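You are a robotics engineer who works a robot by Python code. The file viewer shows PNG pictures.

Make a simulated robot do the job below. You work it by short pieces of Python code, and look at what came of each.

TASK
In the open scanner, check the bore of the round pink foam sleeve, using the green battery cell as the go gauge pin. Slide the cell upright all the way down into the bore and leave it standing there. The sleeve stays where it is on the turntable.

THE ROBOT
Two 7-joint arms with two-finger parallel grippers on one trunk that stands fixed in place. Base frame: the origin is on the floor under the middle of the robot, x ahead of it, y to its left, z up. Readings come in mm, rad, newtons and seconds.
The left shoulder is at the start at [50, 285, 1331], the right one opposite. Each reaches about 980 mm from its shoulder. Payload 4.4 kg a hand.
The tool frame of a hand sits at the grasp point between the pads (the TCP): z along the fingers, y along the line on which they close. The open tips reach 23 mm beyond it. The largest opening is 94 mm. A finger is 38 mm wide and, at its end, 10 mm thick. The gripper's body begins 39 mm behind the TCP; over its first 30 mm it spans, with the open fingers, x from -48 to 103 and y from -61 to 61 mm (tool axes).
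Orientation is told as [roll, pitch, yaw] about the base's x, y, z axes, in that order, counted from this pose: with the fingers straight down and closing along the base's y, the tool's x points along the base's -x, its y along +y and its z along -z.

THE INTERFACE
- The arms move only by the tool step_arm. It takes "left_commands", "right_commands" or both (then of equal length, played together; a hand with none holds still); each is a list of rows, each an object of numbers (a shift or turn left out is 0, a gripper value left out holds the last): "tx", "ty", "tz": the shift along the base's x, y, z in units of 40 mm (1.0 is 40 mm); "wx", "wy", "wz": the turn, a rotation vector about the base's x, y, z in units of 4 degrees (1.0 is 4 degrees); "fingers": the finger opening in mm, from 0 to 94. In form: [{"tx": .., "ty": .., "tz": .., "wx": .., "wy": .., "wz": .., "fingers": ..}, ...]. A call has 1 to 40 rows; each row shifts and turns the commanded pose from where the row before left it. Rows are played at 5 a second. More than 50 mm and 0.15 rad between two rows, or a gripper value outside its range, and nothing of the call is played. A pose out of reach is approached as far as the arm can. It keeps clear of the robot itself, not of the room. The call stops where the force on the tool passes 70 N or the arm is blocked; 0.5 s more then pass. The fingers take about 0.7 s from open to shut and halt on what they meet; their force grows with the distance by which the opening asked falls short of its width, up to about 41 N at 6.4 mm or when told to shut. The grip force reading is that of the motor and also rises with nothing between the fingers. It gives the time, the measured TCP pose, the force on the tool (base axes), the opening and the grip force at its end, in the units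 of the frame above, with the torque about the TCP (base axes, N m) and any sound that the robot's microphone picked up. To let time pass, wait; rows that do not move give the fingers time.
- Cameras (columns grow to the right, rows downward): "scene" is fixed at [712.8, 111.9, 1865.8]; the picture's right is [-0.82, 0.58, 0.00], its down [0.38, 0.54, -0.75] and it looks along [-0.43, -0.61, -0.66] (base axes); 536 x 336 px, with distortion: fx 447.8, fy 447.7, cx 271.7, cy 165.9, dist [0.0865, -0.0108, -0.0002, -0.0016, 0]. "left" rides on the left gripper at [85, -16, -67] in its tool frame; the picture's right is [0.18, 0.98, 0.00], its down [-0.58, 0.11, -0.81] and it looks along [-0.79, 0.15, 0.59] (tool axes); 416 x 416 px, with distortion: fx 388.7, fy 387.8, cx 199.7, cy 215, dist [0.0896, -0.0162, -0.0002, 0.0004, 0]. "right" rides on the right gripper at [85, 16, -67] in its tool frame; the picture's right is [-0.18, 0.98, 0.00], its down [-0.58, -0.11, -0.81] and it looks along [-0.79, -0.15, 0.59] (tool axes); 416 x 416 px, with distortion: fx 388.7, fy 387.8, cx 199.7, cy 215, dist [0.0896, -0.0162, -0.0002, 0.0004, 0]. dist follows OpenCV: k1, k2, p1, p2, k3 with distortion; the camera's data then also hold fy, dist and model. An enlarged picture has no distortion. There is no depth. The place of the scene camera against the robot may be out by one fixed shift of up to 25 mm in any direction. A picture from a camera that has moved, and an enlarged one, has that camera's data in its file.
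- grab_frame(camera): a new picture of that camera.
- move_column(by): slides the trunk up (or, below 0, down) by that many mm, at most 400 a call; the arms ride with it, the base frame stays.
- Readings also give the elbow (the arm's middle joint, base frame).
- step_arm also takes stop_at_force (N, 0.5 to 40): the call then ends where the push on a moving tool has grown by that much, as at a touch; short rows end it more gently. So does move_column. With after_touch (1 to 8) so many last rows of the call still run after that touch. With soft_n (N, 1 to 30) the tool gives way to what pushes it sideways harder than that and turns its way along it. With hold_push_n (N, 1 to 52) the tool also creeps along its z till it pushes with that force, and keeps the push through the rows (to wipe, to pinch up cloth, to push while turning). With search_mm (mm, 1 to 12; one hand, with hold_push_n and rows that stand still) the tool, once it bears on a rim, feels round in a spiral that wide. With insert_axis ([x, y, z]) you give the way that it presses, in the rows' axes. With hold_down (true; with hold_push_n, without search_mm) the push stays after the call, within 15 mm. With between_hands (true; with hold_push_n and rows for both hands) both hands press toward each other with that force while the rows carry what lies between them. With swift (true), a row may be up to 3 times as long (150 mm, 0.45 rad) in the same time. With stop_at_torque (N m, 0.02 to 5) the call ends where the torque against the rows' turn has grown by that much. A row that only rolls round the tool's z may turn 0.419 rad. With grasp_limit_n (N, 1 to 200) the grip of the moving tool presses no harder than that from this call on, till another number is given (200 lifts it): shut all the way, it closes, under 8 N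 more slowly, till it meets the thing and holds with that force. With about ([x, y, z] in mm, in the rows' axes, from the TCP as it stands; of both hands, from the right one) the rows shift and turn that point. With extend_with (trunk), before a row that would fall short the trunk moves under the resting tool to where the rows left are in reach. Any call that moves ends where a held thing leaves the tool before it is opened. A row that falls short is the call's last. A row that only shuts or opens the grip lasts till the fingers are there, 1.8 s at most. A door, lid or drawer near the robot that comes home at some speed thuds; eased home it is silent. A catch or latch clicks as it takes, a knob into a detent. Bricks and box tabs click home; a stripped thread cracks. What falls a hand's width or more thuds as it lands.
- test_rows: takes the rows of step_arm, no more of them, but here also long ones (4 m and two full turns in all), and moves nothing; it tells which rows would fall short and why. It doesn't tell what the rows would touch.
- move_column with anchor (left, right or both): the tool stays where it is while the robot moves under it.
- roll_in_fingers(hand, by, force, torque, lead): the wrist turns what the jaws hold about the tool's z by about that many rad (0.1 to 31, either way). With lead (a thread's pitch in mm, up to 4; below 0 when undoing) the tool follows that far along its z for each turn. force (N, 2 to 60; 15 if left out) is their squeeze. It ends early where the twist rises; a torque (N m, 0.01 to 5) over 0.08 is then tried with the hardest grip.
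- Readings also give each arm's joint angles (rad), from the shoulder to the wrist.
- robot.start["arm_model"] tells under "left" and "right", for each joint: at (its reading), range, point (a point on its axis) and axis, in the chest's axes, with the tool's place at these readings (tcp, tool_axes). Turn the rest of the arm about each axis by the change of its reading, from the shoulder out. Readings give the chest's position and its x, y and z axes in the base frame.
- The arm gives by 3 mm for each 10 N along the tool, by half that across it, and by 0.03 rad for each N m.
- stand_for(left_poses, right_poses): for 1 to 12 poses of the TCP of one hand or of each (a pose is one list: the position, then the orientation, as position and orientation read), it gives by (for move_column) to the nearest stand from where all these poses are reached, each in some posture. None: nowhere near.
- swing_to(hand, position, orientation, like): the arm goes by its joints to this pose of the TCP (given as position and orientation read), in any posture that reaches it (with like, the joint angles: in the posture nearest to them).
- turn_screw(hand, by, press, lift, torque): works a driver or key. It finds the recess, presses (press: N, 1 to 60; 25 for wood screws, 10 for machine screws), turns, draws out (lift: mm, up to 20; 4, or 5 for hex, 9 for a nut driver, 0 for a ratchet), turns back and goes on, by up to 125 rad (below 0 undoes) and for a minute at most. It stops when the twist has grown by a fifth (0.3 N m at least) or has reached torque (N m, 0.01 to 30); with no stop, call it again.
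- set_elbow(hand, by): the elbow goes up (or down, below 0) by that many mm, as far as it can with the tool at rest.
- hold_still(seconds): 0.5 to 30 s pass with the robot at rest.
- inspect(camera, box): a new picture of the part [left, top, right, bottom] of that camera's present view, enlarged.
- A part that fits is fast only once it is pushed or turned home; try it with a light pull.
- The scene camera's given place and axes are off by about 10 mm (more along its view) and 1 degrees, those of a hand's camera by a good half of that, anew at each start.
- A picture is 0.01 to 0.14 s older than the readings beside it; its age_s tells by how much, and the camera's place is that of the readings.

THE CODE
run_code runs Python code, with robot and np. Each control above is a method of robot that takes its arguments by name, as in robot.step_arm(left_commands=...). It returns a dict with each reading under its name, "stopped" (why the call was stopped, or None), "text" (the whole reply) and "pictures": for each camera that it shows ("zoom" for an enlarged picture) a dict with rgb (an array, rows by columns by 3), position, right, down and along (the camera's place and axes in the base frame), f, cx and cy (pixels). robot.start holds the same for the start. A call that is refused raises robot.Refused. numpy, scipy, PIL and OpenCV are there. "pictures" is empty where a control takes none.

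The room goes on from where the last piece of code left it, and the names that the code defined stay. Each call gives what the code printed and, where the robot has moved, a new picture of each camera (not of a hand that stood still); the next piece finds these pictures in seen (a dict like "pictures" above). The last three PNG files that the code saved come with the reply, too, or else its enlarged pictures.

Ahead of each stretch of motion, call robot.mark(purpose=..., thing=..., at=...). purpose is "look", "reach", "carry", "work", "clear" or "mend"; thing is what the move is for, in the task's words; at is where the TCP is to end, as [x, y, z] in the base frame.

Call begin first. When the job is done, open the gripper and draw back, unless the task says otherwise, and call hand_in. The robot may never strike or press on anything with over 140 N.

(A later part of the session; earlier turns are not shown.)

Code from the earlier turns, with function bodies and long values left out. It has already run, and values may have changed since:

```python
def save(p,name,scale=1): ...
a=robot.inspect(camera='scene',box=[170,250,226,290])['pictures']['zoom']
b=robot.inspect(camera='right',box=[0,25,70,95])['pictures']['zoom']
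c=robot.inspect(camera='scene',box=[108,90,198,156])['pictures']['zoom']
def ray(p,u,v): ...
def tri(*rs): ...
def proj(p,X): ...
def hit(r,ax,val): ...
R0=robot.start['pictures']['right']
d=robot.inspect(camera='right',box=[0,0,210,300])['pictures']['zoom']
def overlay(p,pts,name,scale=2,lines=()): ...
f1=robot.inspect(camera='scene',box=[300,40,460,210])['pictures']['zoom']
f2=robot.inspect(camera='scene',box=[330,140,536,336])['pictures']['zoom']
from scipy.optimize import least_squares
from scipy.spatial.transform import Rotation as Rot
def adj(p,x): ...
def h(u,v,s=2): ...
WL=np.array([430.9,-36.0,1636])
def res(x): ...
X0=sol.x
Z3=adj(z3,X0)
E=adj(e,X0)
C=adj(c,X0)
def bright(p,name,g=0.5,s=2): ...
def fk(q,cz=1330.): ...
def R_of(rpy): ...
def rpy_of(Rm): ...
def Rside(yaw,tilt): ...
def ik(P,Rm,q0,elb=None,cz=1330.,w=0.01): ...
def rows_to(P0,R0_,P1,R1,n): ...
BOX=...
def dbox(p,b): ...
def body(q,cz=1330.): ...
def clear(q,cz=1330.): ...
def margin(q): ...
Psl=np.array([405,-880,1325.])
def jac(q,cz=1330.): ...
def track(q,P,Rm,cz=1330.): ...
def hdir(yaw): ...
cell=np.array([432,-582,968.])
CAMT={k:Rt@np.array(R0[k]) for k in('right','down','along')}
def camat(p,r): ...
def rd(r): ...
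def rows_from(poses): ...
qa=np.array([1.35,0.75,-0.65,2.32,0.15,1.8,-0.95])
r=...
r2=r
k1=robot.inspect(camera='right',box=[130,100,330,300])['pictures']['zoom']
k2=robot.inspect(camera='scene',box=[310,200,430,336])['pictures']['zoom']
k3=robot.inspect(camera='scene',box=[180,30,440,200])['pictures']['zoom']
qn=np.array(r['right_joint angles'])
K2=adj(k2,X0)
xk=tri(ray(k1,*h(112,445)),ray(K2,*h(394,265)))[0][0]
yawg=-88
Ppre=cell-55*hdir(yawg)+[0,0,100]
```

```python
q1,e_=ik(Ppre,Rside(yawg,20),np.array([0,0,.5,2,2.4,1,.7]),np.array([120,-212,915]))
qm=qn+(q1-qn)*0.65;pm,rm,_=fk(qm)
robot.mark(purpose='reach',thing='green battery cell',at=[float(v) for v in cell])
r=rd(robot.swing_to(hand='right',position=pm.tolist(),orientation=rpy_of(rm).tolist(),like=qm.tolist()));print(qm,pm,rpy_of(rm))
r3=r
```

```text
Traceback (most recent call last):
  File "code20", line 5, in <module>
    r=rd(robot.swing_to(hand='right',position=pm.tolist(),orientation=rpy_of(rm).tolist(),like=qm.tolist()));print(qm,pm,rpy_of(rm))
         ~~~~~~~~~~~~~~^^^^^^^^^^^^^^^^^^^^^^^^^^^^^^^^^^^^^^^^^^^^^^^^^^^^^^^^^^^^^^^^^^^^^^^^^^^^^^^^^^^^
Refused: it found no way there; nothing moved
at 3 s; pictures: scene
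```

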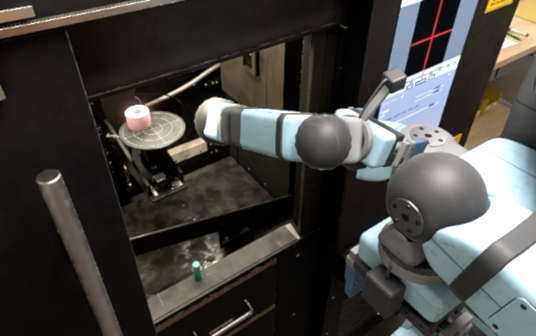

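```python
def selfmotion(q,dz):
    p,r_,J=fk(q);z0=J[3][2];out=[q]
    for k in range(400):
        n=np.linalg.svd(jac(q))[2][-1]
        if fk(q+1e-3*n)[2][3][2]>fk(q)[2][3][2]: n=-n
        q2=track(q+0.02*n,p,r_)
        if fk(q2)[2][3][2]>=fk(q)[2][3][2] : break
        q=q2;out.append(q)
        if fk(q)[2][3][2]<=z0+dz: break
    return out
sm=selfmotion(qn,-400)
for q in sm[::12]+[sm[-1]]: print(q,fk(q)[2][3].round(),clear(q))
for qs in (sm[-1],sm[-15],sm[-30]):
    print('start',fk(qs)[2][3].round())
    q=qs
    for i,s in enumerate(np.linspace(0,1,31)):
        p,r_,_=fk(qs+(q1-qs)*s);q=track(q,p,r_)
        if i%3==0: print('   ',round(s,1),p.round(),q,fk(q)[2][3].round(),clear(q),proj(camat(p,r_),[405,-880,1250]).round())
```

```text
[ 1.587  0.904 -0.939  2.316  0.18   1.836 -1.189] [ 322. -605. 1346.] ('panel', 45)
[ 1.46   0.834 -0.788  2.316  0.166  1.817 -1.074] [ 343. -586. 1312.] ('panel', 53)
[ 1.348  0.743 -0.648  2.316  0.148  1.797 -0.946] [ 363. -560. 1275.] ('panel', 63)
[ 1.253  0.633 -0.522  2.316  0.126  1.778 -0.806] [ 383. -525. 1239.] ('panel', 75)
[ 1.178  0.506 -0.411  2.316  0.099  1.761 -0.657] [ 400. -482. 1205.] ('panel', 86)
[ 1.12   0.368 -0.312  2.316  0.069  1.748 -0.5  ] [ 413. -430. 1176.] ('panel', 96)
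[ 1.078  0.222 -0.224  2.316  0.037  1.74  -0.34 ] [ 421. -373. 1153.] ('lefthand', 97)
[ 1.05   0.072 -0.144  2.316  0.003  1.737 -0.178] [ 423. -312. 1139.] ('lefthand', 97)
[ 1.034 -0.082 -0.067  2.316 -0.031  1.739 -0.014] [ 420. -249. 1133.] ('lefthand', 95)
[ 1.033 -0.095 -0.06   2.316 -0.034  1.739 -0.   ] [ 419. -244. 1133.] ('lefthand', 94)
start [ 419. -244. 1133.]
    0.0 [ 206. -262. 1469.] [ 1.033 -0.095 -0.06   2.316 -0.034  1.739 -0.   ] [ 419. -244. 1133.] ('lefthand', 94) [-401.  489.]
    0.1 [ 229. -300. 1462.] [ 0.943 -0.072 -0.033  2.296  0.169  1.706  0.049] [ 401. -254. 1100.] ('lefthand', 108) [-318.  394.]
    0.2 [ 257. -339. 1450.] [ 0.85  -0.051 -0.006  2.276  0.374  1.685  0.104] [ 378. -263. 1068.] ('lefthand', 121) [-239.  309.]
    0.3 [ 289. -376. 1429.] [ 0.756 -0.035  0.022  2.256  0.58   1.673  0.171] [ 352. -271. 1038.] ('header', 116) [-164.  233.]
    0.4 [ 322. -410. 1400.] [ 0.66  -0.024  0.053  2.236  0.786  1.664  0.249] [ 323. -276. 1010.] ('panel', 120) [-96. 161.]
    0.5 [ 355. -442. 1362.] [ 0.563 -0.02   0.086  2.216  0.99   1.652  0.341] [ 291. -278.  985.] ('panel', 118) [-34.  87.]
    0.6 [ 384. -469. 1315.] [ 0.466 -0.023  0.124  2.197  1.191  1.632  0.444] [ 256. -278.  964.] ('door', 107) [22.  3.]
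    0.7 [ 408. -491. 1260.] [ 0.37  -0.036  0.166  2.177  1.387  1.599  0.552] [ 220. -273.  946.] ('door', 86) [  72. -111.]
    0.8 [ 424. -509. 1199.] [ 0.276 -0.057  0.213  2.157  1.576  1.553  0.661] [ 183. -265.  932.] ('door', 75) [ 117. -302.]
    0.9 [ 432. -520. 1134.] [ 0.184 -0.085  0.265  2.137  1.76   1.494  0.764] [ 146. -254.  922.] ('door', 73) [ 145. -763.]
    1.0 [ 430. -527. 1068.] [ 0.097 -0.119  0.323  2.117  1.939  1.426  0.857] [ 109. -241.  916.] ('keypad', 45) [   -3. -4600.]
start [ 423. -317. 1140.]
    0.0 [ 206. -262. 1469.] [ 1.052  0.084 -0.15   2.316  0.006  1.737 -0.191] [ 423. -317. 1140.] ('lefthand', 97) [-401.  489.]
    0.1 [ 226. -299. 1469.] [ 0.965  0.111 -0.126  2.296  0.211  1.71  -0.145] [ 405. -329. 1108.] ('lefthand', 110) [-323.  409.]
    0.2 [ 254. -337. 1462.] [ 0.874  0.135 -0.102  2.276  0.419  1.703 -0.089] [ 382. -340. 1078.] ('panel', 111) [-242.  330.]
    0.3 [ 286. -375. 1445.] [ 0.779  0.156 -0.076  2.256  0.63   1.713 -0.018] [ 356. -349. 1048.] ('header', 107) [-163.  257.]
    0.4 [ 321. -411. 1419.] [ 0.679  0.171 -0.048  2.236  0.842  1.731  0.074] [ 326. -356. 1020.] ('panel', 104) [-90. 187.]
    0.5 [ 355. -443. 1381.] [ 0.576  0.178 -0.017  2.216  1.053  1.749  0.189] [ 292. -359.  994.] ('panel', 102) [-24. 116.]
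    0.6 [ 386. -471. 1333.] [0.471 0.175 0.019 2.197 1.262 1.756 0.326] [ 255. -358.  971.] ('panel', 99) [37. 36.]
    0.7 [ 411. -494. 1275.] [0.365 0.157 0.061 2.177 1.465 1.743 0.476] [ 216. -352.  950.] ('door', 84) [ 92. -73.]
    0.8 [ 428. -511. 1210.] [0.259 0.126 0.11  2.157 1.66  1.707 0.631] [ 176. -340.  933.] ('door', 72) [ 140. -255.]
    0.9 [ 434. -522. 1140.] [0.155 0.083 0.165 2.137 1.843 1.649 0.782] [ 134. -323.  920.] ('keypad', 67) [ 172. -695.]
    1.0 [ 430. -527. 1068.] [0.055 0.031 0.225 2.117 2.018 1.576 0.921] [  92. -302.  912.] ('keypad', 30) [   -3. -4600.]
start [ 419. -393. 1160.]
    0.0 [ 206. -262. 1469.] [ 1.091  0.272 -0.253  2.316  0.048  1.742 -0.394] [ 419. -393. 1160.] ('lefthand', 97) [-401.  489.]
    0.1 [ 223. -296. 1475.] [ 1.011  0.302 -0.235  2.296  0.254  1.723 -0.351] [ 401. -405. 1133.] ('panel', 100) [-330.  426.]
    0.2 [ 249. -333. 1474.] [ 0.924  0.331 -0.215  2.276  0.466  1.733 -0.296] [ 380. -418. 1105.] ('panel', 96) [-250.  355.]
    0.3 [ 282. -371. 1463.] [ 0.83   0.359 -0.194  2.256  0.68   1.768 -0.218] [ 355. -429. 1078.] ('panel', 92) [-168.  284.]
    0.4 [ 318. -408. 1439.] [ 0.73   0.381 -0.171  2.236  0.897  1.818 -0.111] [ 325. -438. 1052.] ('panel', 86) [-89. 215.]
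    0.5 [ 354. -442. 1402.] [ 0.621  0.395 -0.142  2.216  1.117  1.869  0.032] [ 292. -444. 1025.] ('panel', 79) [-17. 147.]
    0.6 [ 388. -471. 1353.] [ 0.507  0.394 -0.107  2.197  1.337  1.905  0.208] [ 256. -444. 1000.] ('sill', 63) [48. 69.]
    0.7 [ 414. -496. 1292.] [ 0.387  0.372 -0.061  2.177  1.553  1.91   0.409] [ 216. -436.  975.] ('sill', 51) [108. -35.]
    0.8 [ 431. -513. 1222.] [ 0.264  0.328 -0.004  2.157  1.757  1.878  0.618] [ 173. -420.  951.] ('panel', 49) [ 160. -207.]
    0.9 [ 437. -524. 1146.] [0.143 0.266 0.059 2.137 1.943 1.813 0.818] [ 128. -397.  932.] ('panel', 31) [ 196. -628.]
    1.0 [ 430. -527. 1068.] [0.026 0.192 0.127 2.117 2.112 1.726 1.003] [  81. -367.  919.] ('keypad', 28) [   -3. -4600.]
at 3 s; pictures: none, as the robot has not moved
```

```python
robot.mark(purpose='reach',thing='green battery cell',at=[float(v) for v in cell])
r=rd(robot.set_elbow(hand='right',by=-225))
```

```text
{'stopped': None, 't': 5.3, 'right_position': [204.4, -262.8, 1468.3], 'right_orientation': [0.009, 1.191, 0.087], 'right_contact_force': [-0.7, -0.5, -0.7], 'right_torque': [-0.04, 0.0, 0.0], 'right_opening': 94.0, 'right_finger_force': 0.0, 'right_joint angles': [1.04, 0.01, -0.11, 2.318, -0.01, 1.738, -0.11], 'right_elbow': [424.6, -286.7, 1137.5], 'chest position': [0.0, -0.8, 1331.4]}
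at 5 s; pictures: scene
```

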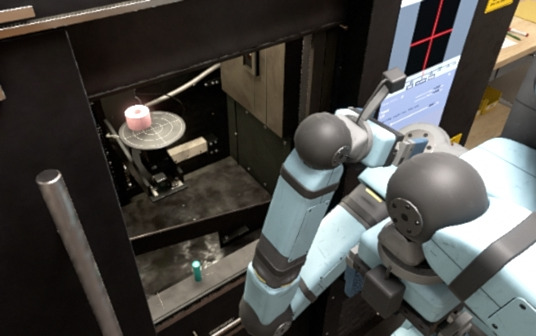

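```python
from scipy.spatial.transform import Slerp
qn=np.array(r['right_joint angles'])
def lerp(Pa,Ra,Pb,Rb,n):
    sl=Slerp([0,1],Rot.from_matrix([Ra,Rb]));return [(np.array(Pa)+(np.array(Pb)-Pa)*s,sl(s).as_matrix()) for s in np.linspace(0,1,n+1)]
def sim(q,poses,cz=1330.):
    worst=('',999);mg=9
    for p,r_ in poses:
        q=track(q,p,r_,cz);c_=clear(q,cz);mg=min(mg,margin(q))
        if c_[1]<worst[1]: worst=c_
    return q,worst,round(mg,2)
Pn,Rn,_=fk(qn)
for yg,Pl in((-100,[410,-490,1320]),(-105,[420,-490,1320])):
  for mode in('cart','joint'):
    Rl=Rside(yg,-20)
    if mode=='cart': ps=lerp(Pn,Rn,Pl,Rl,14)
    else:
        ql,_=ik(np.array(Pl,float),Rl,np.array([.4,0,.1,2.2,1.5,1.5,.4]),np.array([260,-260,960]));ps=[fk(qn+(ql-qn)*s)[:2] for s in np.linspace(0,1,15)]
    q,w,m=sim(qn,ps);print(yg,mode,'look',q,fk(q)[2][3].round(),w,m,proj(camat(np.array(Pl),Rl),[405,-880,1250]).round())
    prev=(np.array(Pl,float),Rl)
    for P,yw in((cell-55*hdir(yg)+[0,0,100],yg),(cell,yg),(cell+[0,0,120],yg),(np.array([425,-640,1250]),-92),(np.array([410,-770,1360]),-82),(Psl,-80),(Psl-[0,0,45],-80)):
        q,w,m=sim(q,lerp(*prev,P,Rside(yw,20),6));prev=(P,Rside(yw,20));print('   ',P.round(),q,fk(q)[2][3].round(),w,m,round(dbox(fk(q)[2][3],BOX['keypad'])-58))
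```

```text
-100 cart look [ 0.316  0.387 -0.051  2.234  1.51   1.651  0.549] [ 190. -443.  966.] ('sill', 41) 0.14 [180.  89.]
    [ 442. -528. 1068.] [0.138 0.099 0.171 2.005 1.933 1.792 1.023] [ 127. -330.  919.] ('sill', 41) 0.2 61
    [ 432. -582.  968.] [0.034 0.125 0.26  1.832 2.037 1.632 1.248] [  84. -342.  915.] ('keypad', 26) 0.21 26
    [ 432. -582. 1088.] [0.148 0.178 0.263 2.014 2.03  1.758 0.969] [ 130. -364.  925.] ('keypad', 26) 0.25 66
    [ 425 -640 1250] [0.374 0.368 0.363 2.133 2.228 1.798 0.561] [ 209. -443.  974.] ('sill', 46) 0.21 160
    [ 410 -770 1360] [0.563 0.603 0.572 1.981 2.601 1.675 0.305] [ 246. -532. 1052.] ('jamb', 39) 0.21 245
    [ 405. -880. 1325.] [0.515 0.664 0.73  1.754 2.739 1.422 0.3  ] [ 222. -554. 1057.] ('jamb', 13) 0.12 238
    [ 405. -880. 1280.] [0.442 0.603 0.769 1.761 2.728 1.353 0.334] [ 208. -535. 1031.] ('jamb', 13) 0.12 205
-100 joint look [0.317 0.174 0.065 2.234 1.413 1.43  0.573] [ 198. -359.  943.] ('panel', 90) 0.2 [180.  89.]
    [ 442. -528. 1068.] [ 0.181 -0.082  0.299  2.005  1.81   1.607  0.965] [ 144. -257.  921.] ('door', 58) 0.28 76
    [ 432. -582.  968.] [ 0.088 -0.033  0.394  1.832  1.912  1.472  1.179] [ 105. -279.  913.] ('sill', 29) 0.32 40
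    [ 432. -582. 1088.] [0.206 0.003 0.384 2.014 1.909 1.58  0.894] [ 154. -294.  923.] ('sill', 29) 0.37 85
    [ 425 -640 1250] [0.453 0.192 0.458 2.133 2.111 1.632 0.446] [ 246. -374.  969.] ('door', 68) 0.38 188
    [ 410 -770 1360] [0.677 0.461 0.636 1.981 2.483 1.573 0.156] [ 295. -483. 1051.] ('header', 68) 0.38 274
    [ 405. -880. 1325.] [0.642 0.554 0.791 1.754 2.64  1.353 0.155] [ 271. -518. 1058.] ('panel', 52) 0.22 265
    [ 405. -880. 1280.] [0.569 0.498 0.835 1.761 2.641 1.283 0.188] [ 256. -499. 1032.] ('panel', 52) 0.22 234
-105 cart look [ 0.356  0.376 -0.058  2.17   1.44   1.684  0.54 ] [ 205. -438.  970.] ('sill', 47) 0.13 [160.  93.]
    [ 446. -529. 1068.] [0.179 0.091 0.179 1.956 1.882 1.844 1.047] [ 144. -327.  922.] ('sill', 47) 0.15 76
    [ 432. -582.  968.] [0.069 0.113 0.271 1.797 1.995 1.691 1.27 ] [  98. -338.  916.] ('sill', 29) 0.16 37
    [ 432. -582. 1088.] [0.18  0.169 0.267 1.977 1.971 1.808 0.99 ] [ 143. -361.  927.] ('sill', 29) 0.2 78
    [ 425 -640 1250] [0.377 0.361 0.367 2.133 2.223 1.792 0.556] [ 211. -440.  974.] ('sill', 47) 0.2 161
    [ 410 -770 1360] [0.568 0.598 0.574 1.981 2.596 1.672 0.298] [ 247. -530. 1051.] ('jamb', 41) 0.22 245
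    [ 405. -880. 1325.] [0.52  0.659 0.732 1.754 2.735 1.42  0.294] [ 224. -553. 1056.] ('jamb', 15) 0.13 238
    [ 405. -880. 1280.] [0.447 0.599 0.771 1.761 2.724 1.35  0.328] [ 209. -533. 1030.] ('jamb', 15) 0.13 205
-105 joint look [0.356 0.183 0.055 2.17  1.344 1.485 0.575] [ 212. -363.  950.] ('door', 77) 0.2 [160.  93.]
    [ 446. -529. 1068.] [ 0.218 -0.071  0.299  1.956  1.764  1.675  1.003] [ 159. -261.  925.] ('door', 50) 0.33 91
    [ 432. -582.  968.] [ 0.118 -0.027  0.395  1.797  1.875  1.545  1.215] [ 118. -281.  915.] ('sill', 29) 0.33 51
    [ 432. -582. 1088.] [0.233 0.011 0.381 1.977 1.855 1.644 0.931] [ 165. -297.  926.] ('sill', 29) 0.36 96
    [ 425 -640 1250] [0.45  0.198 0.454 2.133 2.115 1.638 0.451] [ 244. -376.  969.] ('door', 64) 0.36 186
    [ 410 -770 1360] [0.672 0.467 0.633 1.981 2.487 1.578 0.161] [ 293. -485. 1051.] ('panel', 67) 0.37 273
    [ 405. -880. 1325.] [0.637 0.558 0.788 1.754 2.644 1.356 0.161] [ 269. -519. 1058.] ('panel', 51) 0.22 263
    [ 405. -880. 1280.] [0.564 0.502 0.832 1.761 2.645 1.286 0.194] [ 254. -500. 1032.] ('panel', 51) 0.22 233
at 5 s; pictures: none, as the robot has not moved
```

```python
yg=-100;Pl=np.array([412,-495,1325.]);Rl=Rside(yg,-20)
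ql,_=ik(Pl,Rl,np.array([.4,0,.1,2.2,1.5,1.5,.4]),np.array([260,-240,960]))
CMD=fk(qa)[:2]   # last commanded pose
ps=[CMD]+[fk(qn+(ql-qn)*s)[:2] for s in np.linspace(0,1,16)[1:]]
rw=rows_from(ps);print(max(np.linalg.norm([w['wx'],w['wy'],w['wz']]) for w in rw)*np.radians(4),sim(qn,ps))
t=robot.test_rows(right_commands=rw)['text'];print(t)
if t.startswith('every'):
    robot.mark(purpose='reach',thing='green battery cell',at=[float(v) for v in cell])
    r=r3=rd(robot.step_arm(right_commands=rw));print(rpy_of(Rl))
    m1=robot.inspect(camera='right',box=[0,0,416,416])['pictures']['zoom'];bright(m1,'z1.png',0.6)
```

```text
0.11740629349295711 (array([0.333, 0.158, 0.087, 2.229, 1.415, 1.398, 0.569]), ('header', 86), 0.19)
every row is in reach
{'stopped': None, 't': 8.8, 'right_position': [413.5, -495.8, 1326.2], 'right_orientation': [-3.14, 1.219, -1.749], 'right_contact_force': [-0.1, -0.4, -0.9], 'right_torque': [0.01, -0.02, -0.01], 'right_opening': 94.0, 'right_finger_force': 0.1, 'right_joint angles': [0.335, 0.136, 0.099, 2.224, 1.398, 1.375, 0.579], 'right_elbow': [206.3, -345.1, 944.5], 'chest position': [0.0, -0.3, 1331.4]}
right joints allow a turn about the tool's z of [2.443, -3.491]
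[-3.142  1.222 -1.745]
at 9 s; pictures: scene, right, z1.png
```

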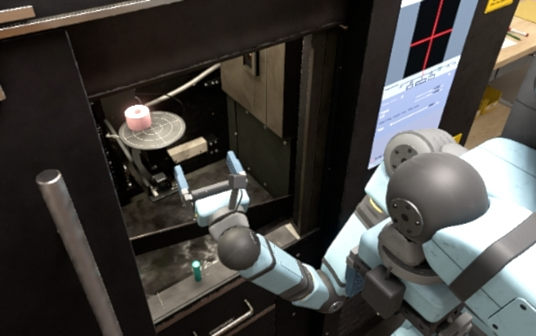

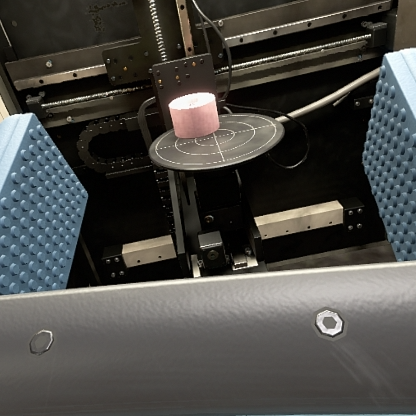

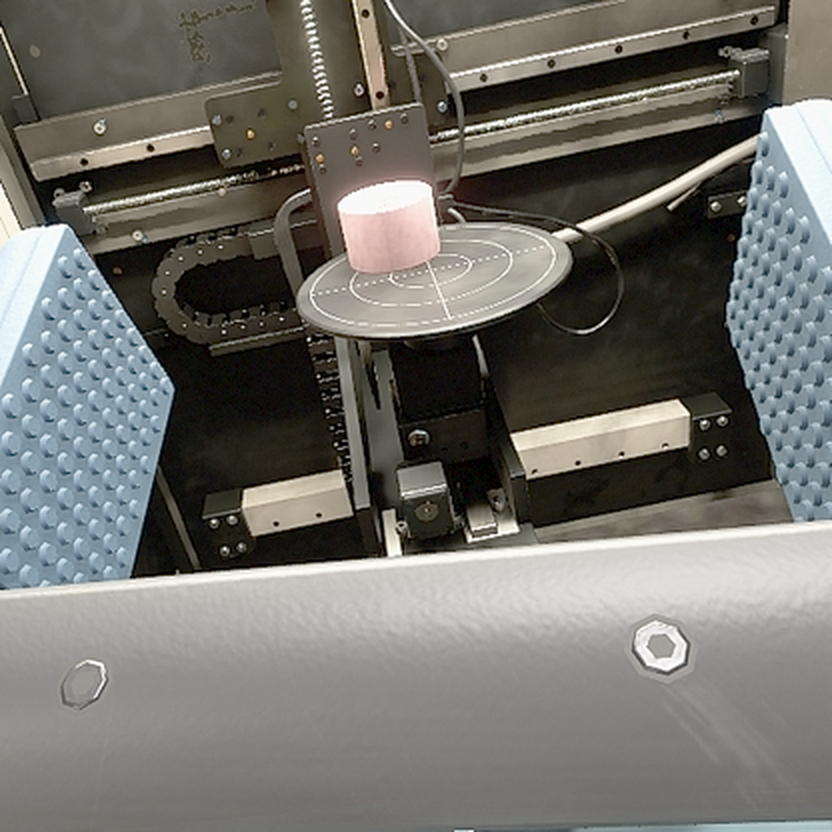

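```python
m2=robot.inspect(camera='right',box=[145,60,290,205])['pictures']['zoom'];save(m2,'z1.png',2)
m3=robot.inspect(camera='right',box=[158,80,228,150])['pictures']['zoom'];save(m3,'z2.png',2)
m4=robot.inspect(camera='scene',box=[160,145,290,290])['pictures']['zoom'];q3=np.array(r3['right_joint angles']);overlay(adj(m4,X0),[fk(q3,1331.4)[2][5]],'z3.png')
def pose(r): return np.array(r['right_position']),R_of(r['right_orientation'])
for rr,pp in((robot.start,R0),(r2,k1),(r3,m2)):
    P_,R_=pose(rr);print(R_.T@(pp['position']-P_),R_.T@pp['along'],R_.T@pp['right'],P_-fk(np.array(rr['right_joint angles']),rr['chest position'][2])[0])
```

```text
[ 83.231  14.806 -68.539] [-0.792 -0.15   0.592] [-0.185  0.983  0.002] [-0.03   0.025  0.689]
[ 87.891  14.164 -68.21 ] [-0.794 -0.149  0.59 ] [-0.184  0.983  0.001] [-0.51  -0.158 -0.747]
[ 85.528  16.242 -65.821] [-0.792 -0.149  0.592] [-0.185  0.983  0.001] [ 0.46  -0.688  0.447]
at 9 s; pictures: z1.png, z2.png, z3.png
```

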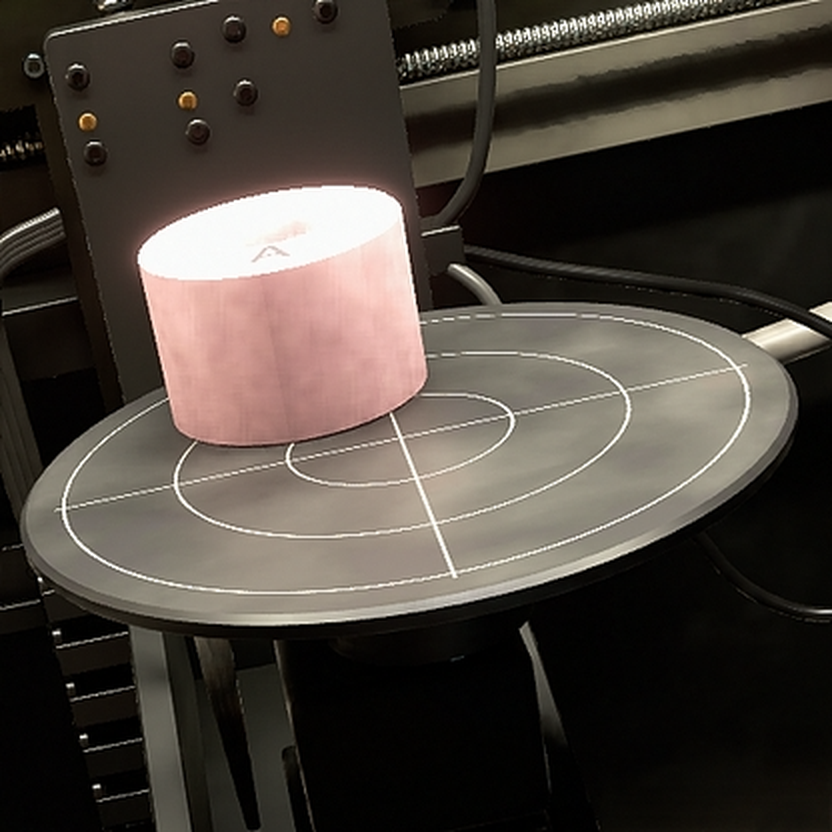

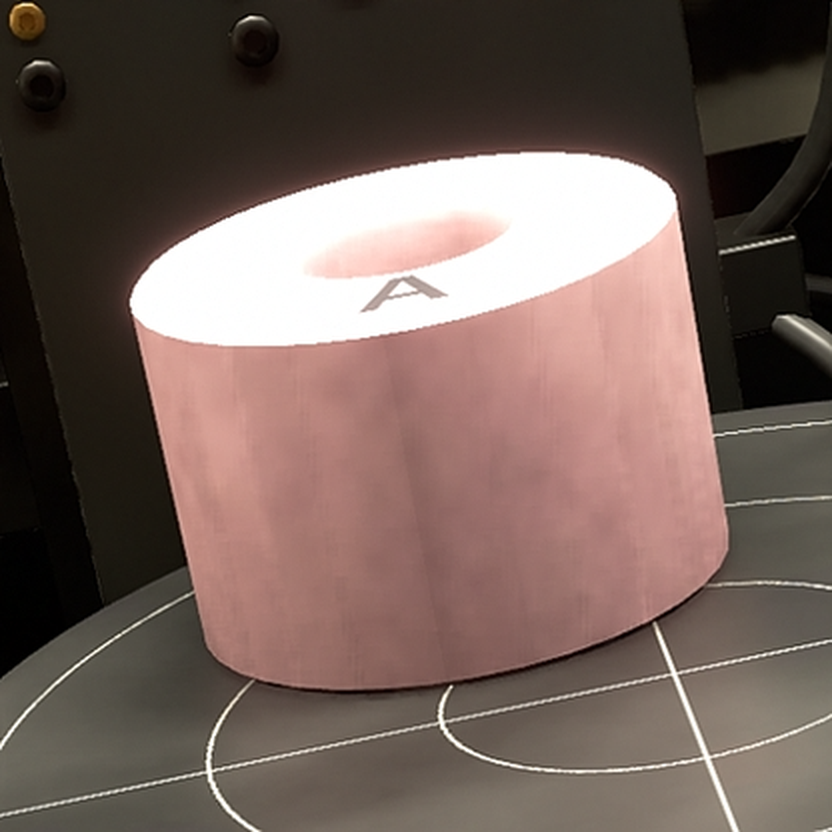

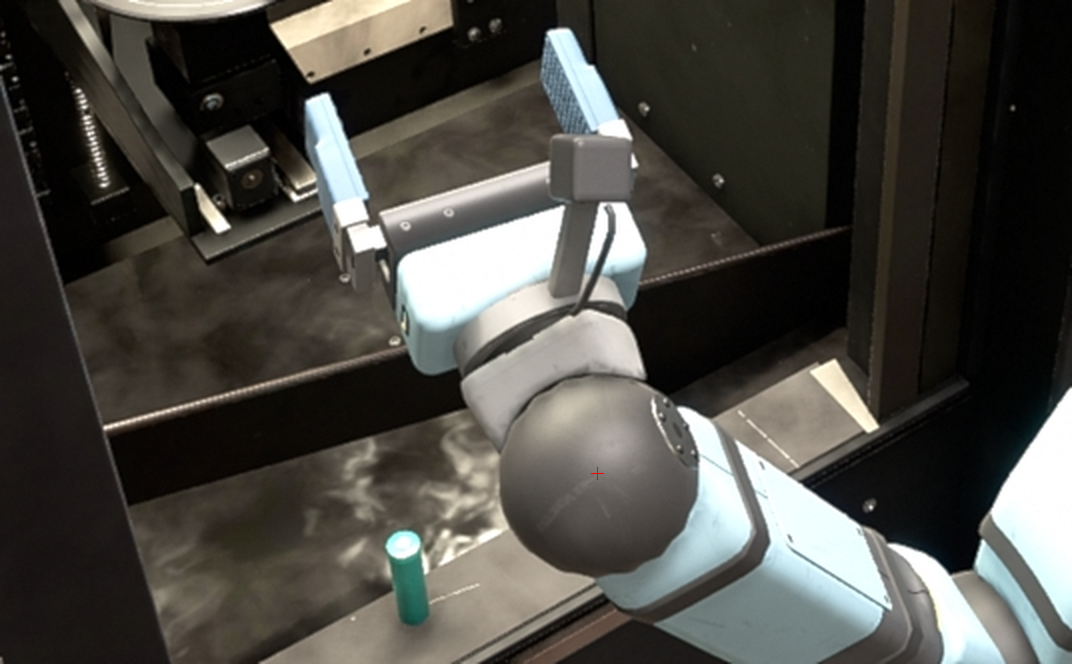

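```python
def fix(p,r):
    P_,R_=pose(r);q=dict(p);q['position']=P_+R_@CAMT['position'];return q
M2=fix(m2,r3);M3=fix(m3,r3)
bore=tri(ray(C,*h(378,224)),ray(M3,*h(406,245)));print('bore',bore)
for nm,u1,u2 in(('ctr',(528,389),(402,436)),('front',(652,531),(454,573)),('-x',(785,298),(740,367)),('+x',(257,489),(64,510))):
    print(nm,tri(ray(C,*h(*u1)),ray(M2,*h(*u2))))
dep=(bore[0]-M3['position'])@M3['along'];print('OD',np.hypot(547,110)/2/M3['f']*dep*0.965,'ID',215/2/M3['f']*dep*0.965)
```

```text
bore (array([ 394.475, -911.936, 1231.202]), [2.173391661566947, 2.173391661566725])
ctr (array([ 375.256, -876.971, 1190.548]), [1.7957815620791726, 1.79578156207939])
front (array([ 375.845, -800.334, 1191.414]), [1.6272922810124715, 1.6272922810126593])
-x (array([ 298.733, -877.156, 1190.004]), [2.7148865175339383, 2.714886517533874])
+x (array([ 452.05 , -873.671, 1191.601]), [1.0309663089775636, 1.030966308977639])
OD 59.38856410661386 ID 22.884711762560606
at 9 s; pictures: none, as the robot has not moved
```

```python
def toolcam(p):
    q=dict(p);q.update({k:CAMT[k] for k in CAMT});return q
for uv in((175,390),(72,228),(45,255),(0,365),(132,575)): print('L',uv,hit(ray(toolcam(m1),*h(*uv)),1,-47))
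for uv in((727,322),(765,112),(790,145),(830,240),(793,520)): print('R',uv,hit(ray(toolcam(m1),*h(*uv)),1,47))
Rg=Rside(yg,20)
Ppre=cell-35*hdir(yg)+[0,0,85]
print(proj(camat(Ppre,Rg),cell),proj(camat(Ppre,Rg),cell-[0,0,65]))
def ease(n): 
    s=np.linspace(0,1,n+1);return 0.5*s+0.5*(3*s*s-2*s**3)
def elerp(Pa,Ra,Pb,Rb,n):
    sl=Slerp([0,1],Rot.from_matrix([Ra,Rb]));return [(np.array(Pa)+(np.array(Pb)-Pa)*s,sl(min(s,1)).as_matrix()) for s in ease(n)]
ps=elerp(Pl,Rl,Ppre,Rg,12);rw=rows_from(ps)
for w,o_ in zip(rw,np.linspace(94,60,13)[1:]): w['fingers']=60.
print(sim(q3,ps,1331.4));t=robot.test_rows(right_commands=rw)['text'];print(t)
if t.startswith('every'):
    robot.mark(purpose='reach',thing='green battery cell',at=[float(v) for v in cell])
    r=r4=rd(robot.step_arm(right_commands=rw));print(Ppre,rpy_of(Rg));CMD=(Ppre,Rg)
```

```text
L (175, 390) [-20.337 -47.     26.69 ]
L (72, 228) [ 17.57  -47.     27.579]
L (45, 255) [ 20.48  -47.     18.342]
L (0, 365) [ 20.704 -47.     -2.154]
L (132, 575) [-19.642 -47.    -11.449]
R (727, 322) [-6.314 47.    14.244]
R (765, 112) [26.877 47.    15.62 ]
R (790, 145) [28.52  47.     6.906]
R (830, 240) [27.586 47.    -7.1  ]
R (793, 520) [ -6.228  47.    -18.862]
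[224.545 189.07 ] [235.549 221.348]
(array([ 0.178, -0.104,  0.368,  1.979,  1.821,  1.529,  0.983]), ('door', 62), 0.28)
every row is in reach
{'stopped': None, 't': 11.6, 'right_position': [438.5, -546.5, 1054.6], 'right_orientation': [0.003, 1.223, 1.399], 'right_contact_force': [-0.1, -0.4, -0.4], 'right_torque': [-0.01, 0.0, 0.0], 'right_opening': 60.0, 'right_finger_force': 0.1, 'right_joint angles': [0.161, -0.049, 0.323, 1.981, 1.855, 1.593, 0.995], 'right_elbow': [134.9, -272.6, 921.4], 'chest position': [-0.0, 0.2, 1331.3]}
right joints allow a turn about the tool's z of [0.175, -4.189]
[ 438.078 -547.532 1053.   ] [-0.     1.222  1.396]
at 12 s; pictures: scene, right
```

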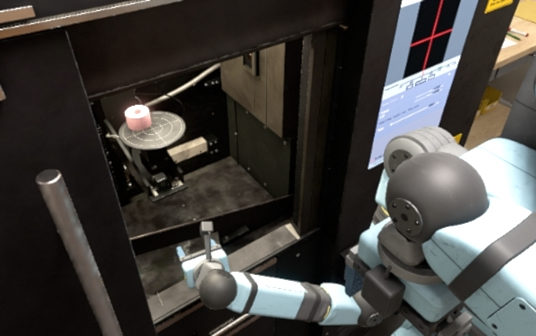

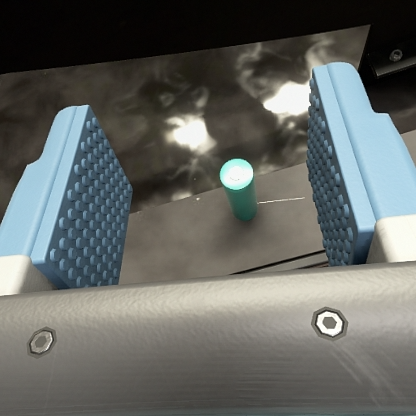

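```python
n1=robot.inspect(camera='right',box=[0,0,416,416])['pictures']['zoom'];save(n1,'z1.png',3)
n2=robot.inspect(camera='right',box=[190,130,310,250])['pictures']['zoom'];save(n2,'z2.png',2)
save(m1,'z3.png',3)
print(n1['f'],n1['cx'],n1['cy'],m1['f'],m1['cx'],m1['cy'])
```

```text
396.9 200.1 214.5 396.9 200.1 214.5
at 12 s; pictures: z1.png, z2.png, z3.png
```

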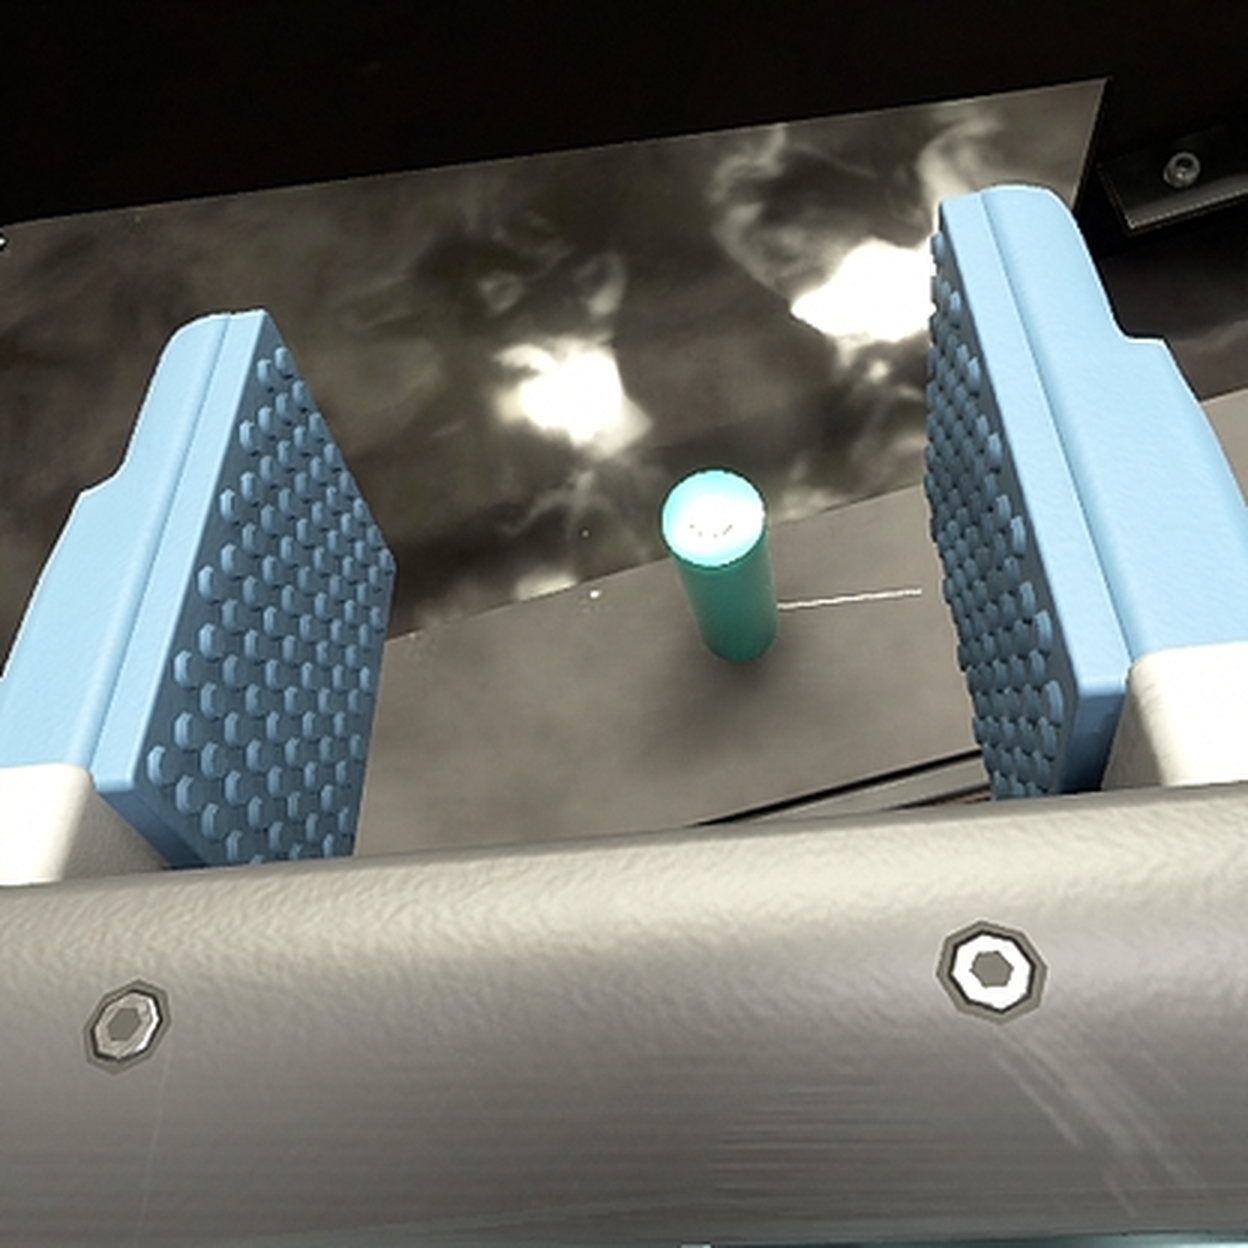

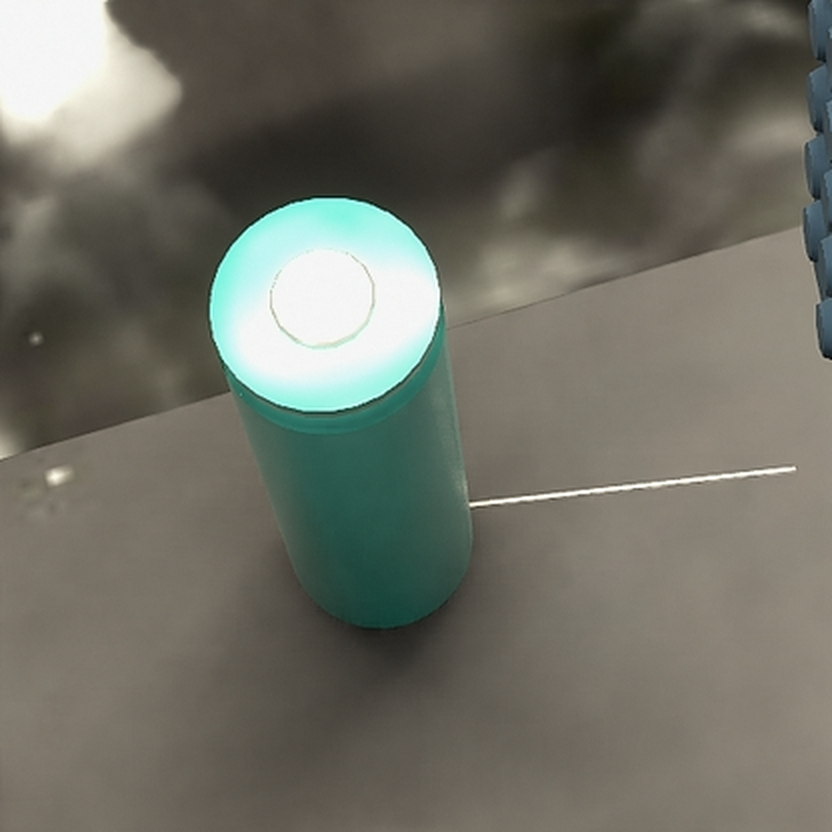

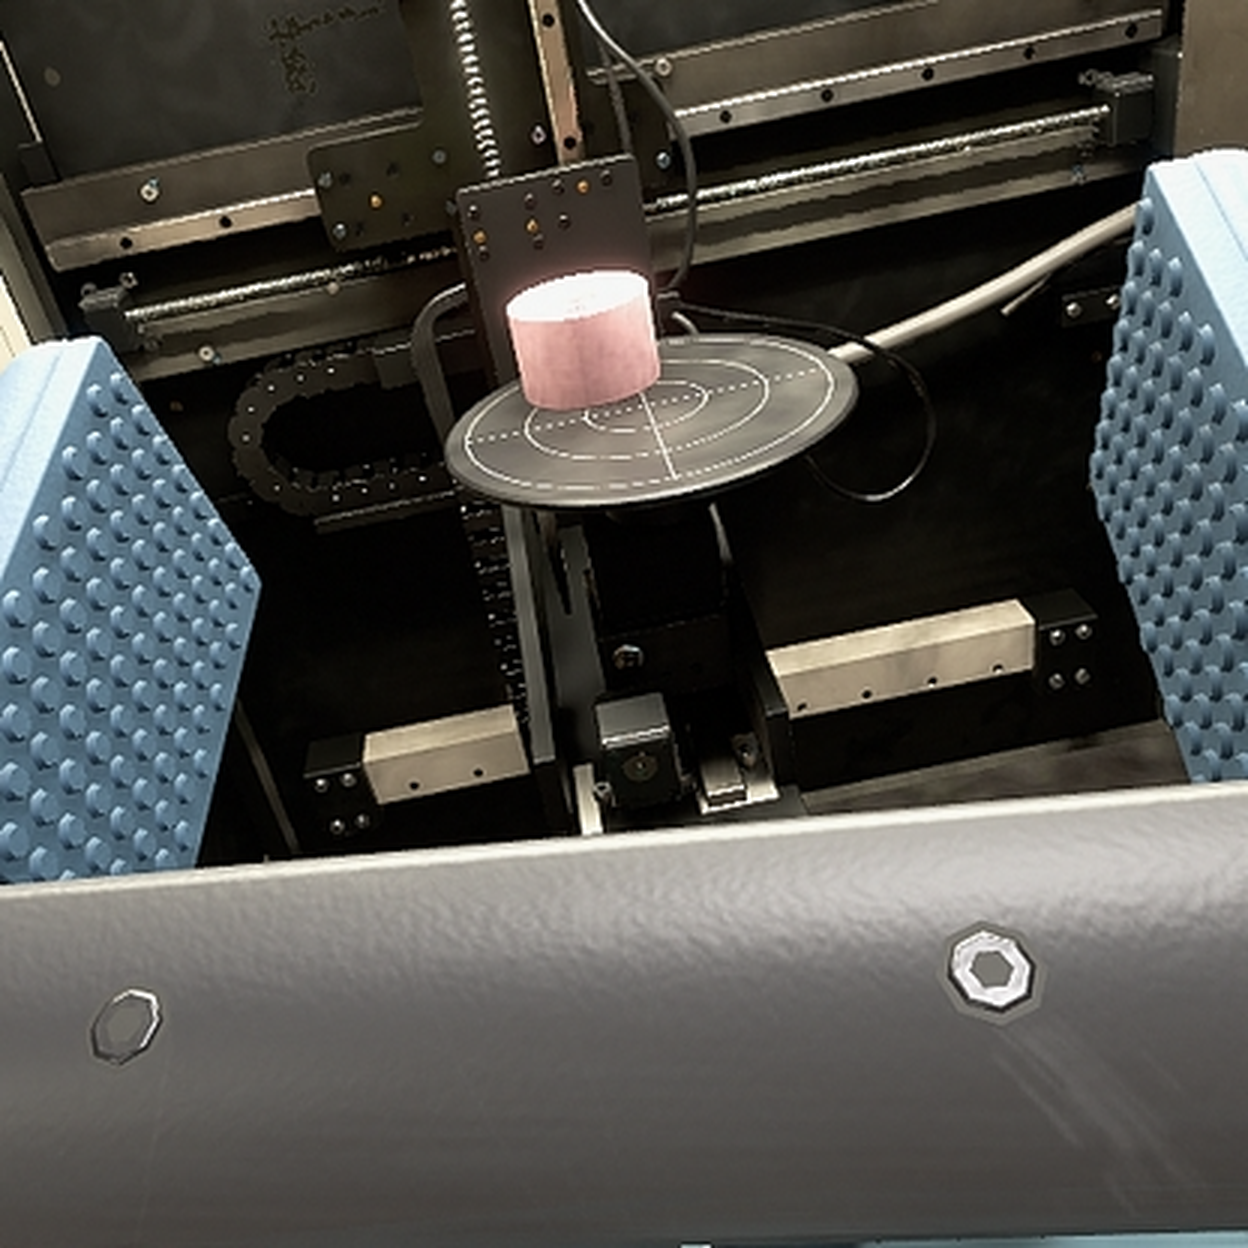

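```python
def meanpose(r):
    P_,R_=pose(r);p2,r2_,_=fk(np.array(r['right_joint angles']),r['chest position'][2]);return P_,R_
POSES={'s':meanpose(robot.start),'2':meanpose(r2),'3':meanpose(r3),'4':meanpose(r4)}
def handcam(p,PR,xh,dp=np.zeros(6)):
    t=adj(toolcam(p),xh);P_,R_=PR;R_=Rot.from_rotvec(dp[3:]).as_matrix()@R_
    q=dict(t);q['position']=P_+dp[:3]+R_@t['position']
    for k in('right','down','along'): q[k]=R_@t[k]
    return q
# orthonormalise nominal axes
Mx=np.array([[-0.1845,0.9828,0],[-0.5815,-0.109,-0.8062],[-0.7925,-0.149,0.5913]]);U,_,Vt=np.linalg.svd(Mx);Mx=U@Vt
CAMT['right'],CAMT['down'],CAMT['along']=Mx
OBS=[('btn',a,None,(500,228)),('btn',b,'s',(185,562)),('btn',n2,'4',(322,297)),
('foot',a,None,(540,480)),('foot',b,'s',(328,273)),('foot',n2,'4',(380,540)),
('speck',a,None,(319,500)),('speck',b,'s',(330,501)),('speck',n2,'4',(57,475)),
('scr',a,None,(780,375)),('scr',d,'s',(93,63)),('scr',n2,'4',(795,468)),
('bore',c,None,(378,224)),('bore',m3,'3',(406,245)),('kp',k2,None,(394,265)),('kp',k1,'2',(112,445))]
for nm,u1,u2 in(('ctr',(528,389),(402,436)),('front',(652,531),(454,573)),('-x',(785,298),(740,367)),('+x',(257,489),(64,510))): OBS+=[(nm,c,None,u1),(nm,m2,'3',u2)]
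FING=[(n1,60,-1,1,1,(264,310),1),(n1,60,1,1,1,(941,201),1),(n1,60,-1,-1,1,(396,562),1.5),(n1,60,1,-1,1,(929,488),4),(n1,60,-1,1,0,(133,786),1.5),(n1,60,1,1,0,(1080,692),1.5),
(m1,94,-1,1,1,(102,336),1),(m1,94,1,1,1,(1149,166),1),(m1,94,-1,-1,1,(261,580),1.5),(m1,94,1,-1,1,(1092,476),4)]
def wrist(r): P_,R_=pose(r);return P_-162*R_[:,2]
BALL=[(wrist(robot.start),f1,(552,163)),(wrist(r2),k3,(589,436)),(wrist(r3),m4,(598,474)),(WL,f2,(688,203))]
def bundle():
    names=sorted({o[0] for o in OBS});pk=list(POSES)
    def unpack(x):
        return x[:6],x[6:12],x[12:16],{k:x[16+6*i:22+6*i] for i,k in enumerate(pk)},{n:x[16+6*len(pk)+3*i:19+6*len(pk)+3*i] for i,n in enumerate(names)}
    def f(x):
        xs,xh,g,dp,pt=unpack(x)
        r=list(xs[:3]/18)+list(xs[3:]/.015)+list(xh[:3]/4)+list(xh[3:]/.008)+[(g[0]-18.7)/.5,(g[1]-22.8)/.5,(g[2]+21)/5,(g[3]-.3)/.5]
        for k in pk: r+=list(dp[k][:3]/.45)+list(dp[k][3:]/.0012)
        for n,p,k,uv in OBS:
            cm=adj(p,xs) if k is None else handcam(p,POSES[k],xh,dp[k]); r+=list((proj(cm,pt[n])-h(*uv))/(2. if n=='foot' else 1.0))
        for p,op,sy,sx,tip,uv,sg in FING:
            r+=list((proj(adj(toolcam(p),xh),[sx*g[0],sy*(op/2+g[3]),g[1] if tip else g[2]])-h(*uv,3))/sg)
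        for W,p,uv in BALL:
            o,dd=ray(adj(p,xs),*h(*uv));r+=list(np.cross(W-o,dd)/1.2)
        r+=list((pt['btn']-pt['foot'])[:2]/.3)+[(pt['foot'][2]-pt['speck'][2])/.3,(pt['foot'][2]-pt['scr'][2])/.3]
        r+=[(pt[n][2]-pt['ctr'][2])/.3 for n in names if n in('front','-x','+x') or n.startswith('tt')]
        return np.array(r)
    x=np.r_[X0[:6],np.zeros(6),19,23,-21,.3,np.zeros(6*len(pk))]
    for n in names:
        x=np.r_[x,tri(*[ray(adj(p,X0) if k is None else handcam(p,POSES[k],np.zeros(6)),*h(*uv)) for nn,p,k,uv in OBS if nn==n])[0]]
    s=least_squares(f,x,x_scale='jac');sd=np.sqrt(np.diag(np.linalg.inv(s.jac.T@s.jac)))
    out=unpack(s.x);so=unpack(sd)
    print('cost',2*s.cost,len(s.fun)-len(x),'max',np.abs(s.fun).max());print('scene',out[0]);print('hand',out[1],so[1]);print('finger',out[2])
    for n in names: print(n,out[4][n],so[4][n])
    return out
XS,XH,G,DP,PT=bundle()
N2=handcam(n2,POSES['4'],XH,DP['4']);print('dia',232/2/n2['f']*((PT['btn']-N2['position'])@N2['along']+1),DP['4'])
```

```text
cost 24.96740749386949 57 max 1.7801319726562914
scene [-20.041 -12.749  27.544  -0.009   0.015  -0.006]
hand [-3.964 -1.44  -1.953  0.008  0.014  0.009] [0.685 0.219 0.817 0.002 0.002 0.002]
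finger [ 18.372  22.886 -28.275   0.715]
+x [ 456.48  -862.703 1200.492] [0.853 3.309 1.904]
-x [ 307.331 -863.404 1200.4  ] [1.35  3.799 1.961]
bore [ 400.044 -900.274 1239.536] [0.9   3.589 1.647]
btn [ 427.982 -592.891  955.415] [0.496 1.106 1.652]
ctr [ 381.667 -864.138 1200.45 ] [0.983 3.559 1.925]
foot [ 428.062 -592.958  890.297] [0.554 1.144 1.939]
front [ 381.774 -789.516 1200.454] [0.891 3.172 1.938]
kp [  11.432 -480.984  807.734] [4.107 3.698 8.624]
scr [ 386.576 -588.703  890.28 ] [0.632 1.152 1.952]
speck [ 458.741 -610.019  890.316] [0.577 1.257 1.947]
dia 18.521592888764822 [ 0.093  0.274 -0.138  0.     0.    -0.   ]
at 12 s; pictures: none, as the robot has not moved
```

```python
cellxy=(PT['btn']+PT['foot'])/2
Pg=np.array([cellxy[0],cellxy[1],PT['foot'][2]+70.5])-8*hdir(yg)
Pc,Rc=pose(r4)
ps=elerp(Pc,Rg,Pg,Rg,8);rw=rows_from(ps)
for w in rw: w['fingers']=40.
print(sim(np.array(r4['right_joint angles']),ps,1331.3))
robot.mark(purpose='reach',thing='green battery cell',at=Pg.tolist())
r=r5=rd(robot.step_arm(right_commands=rw));print(Pg)
o1=robot.inspect(camera='right',box=[0,0,416,416])['pictures']['zoom'];save(o1,'z1.png',3)
o2=robot.inspect(camera='right',box=[130,120,300,290])['pictures']['zoom']
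def circ(Cn,rad,Rm=np.eye(3),n=60): return [np.array(Cn)+Rm@np.array([rad*np.cos(t),rad*np.sin(t),0]) for t in np.linspace(0,2*np.pi,n)]
overlay(handcam(o2,pose(r5),XH),[PT['btn'],PT['foot']],'z2.png',2,[circ(PT['btn']-[0,0,1],9.25),circ(PT['foot'],9.25)]);save(o2,'z3.png',2)
```

```text
(array([ 0.074, -0.02 ,  0.39 ,  1.82 ,  1.925,  1.472,  1.201]), ('sill', 21), 0.35)
{'stopped': None, 't': 13.6, 'right_position': [427.9, -584.9, 958.8], 'right_orientation': [0.003, 1.22, 1.396], 'right_contact_force': [0.4, -0.5, -1.2], 'right_torque': [-0.01, 0.0, 0.01], 'right_opening': 40.1, 'right_finger_force': 0.1, 'right_joint angles': [0.073, -0.024, 0.396, 1.82, 1.922, 1.468, 1.199], 'right_elbow': [100.4, -279.8, 911.0], 'chest position': [-0.0, 0.4, 1331.1]}
right joints allow a turn about the tool's z of [0.349, -4.538]
[ 429.412 -585.046  960.797]
at 14 s; pictures: scene, right, z1.png, z2.png, z3.png
```

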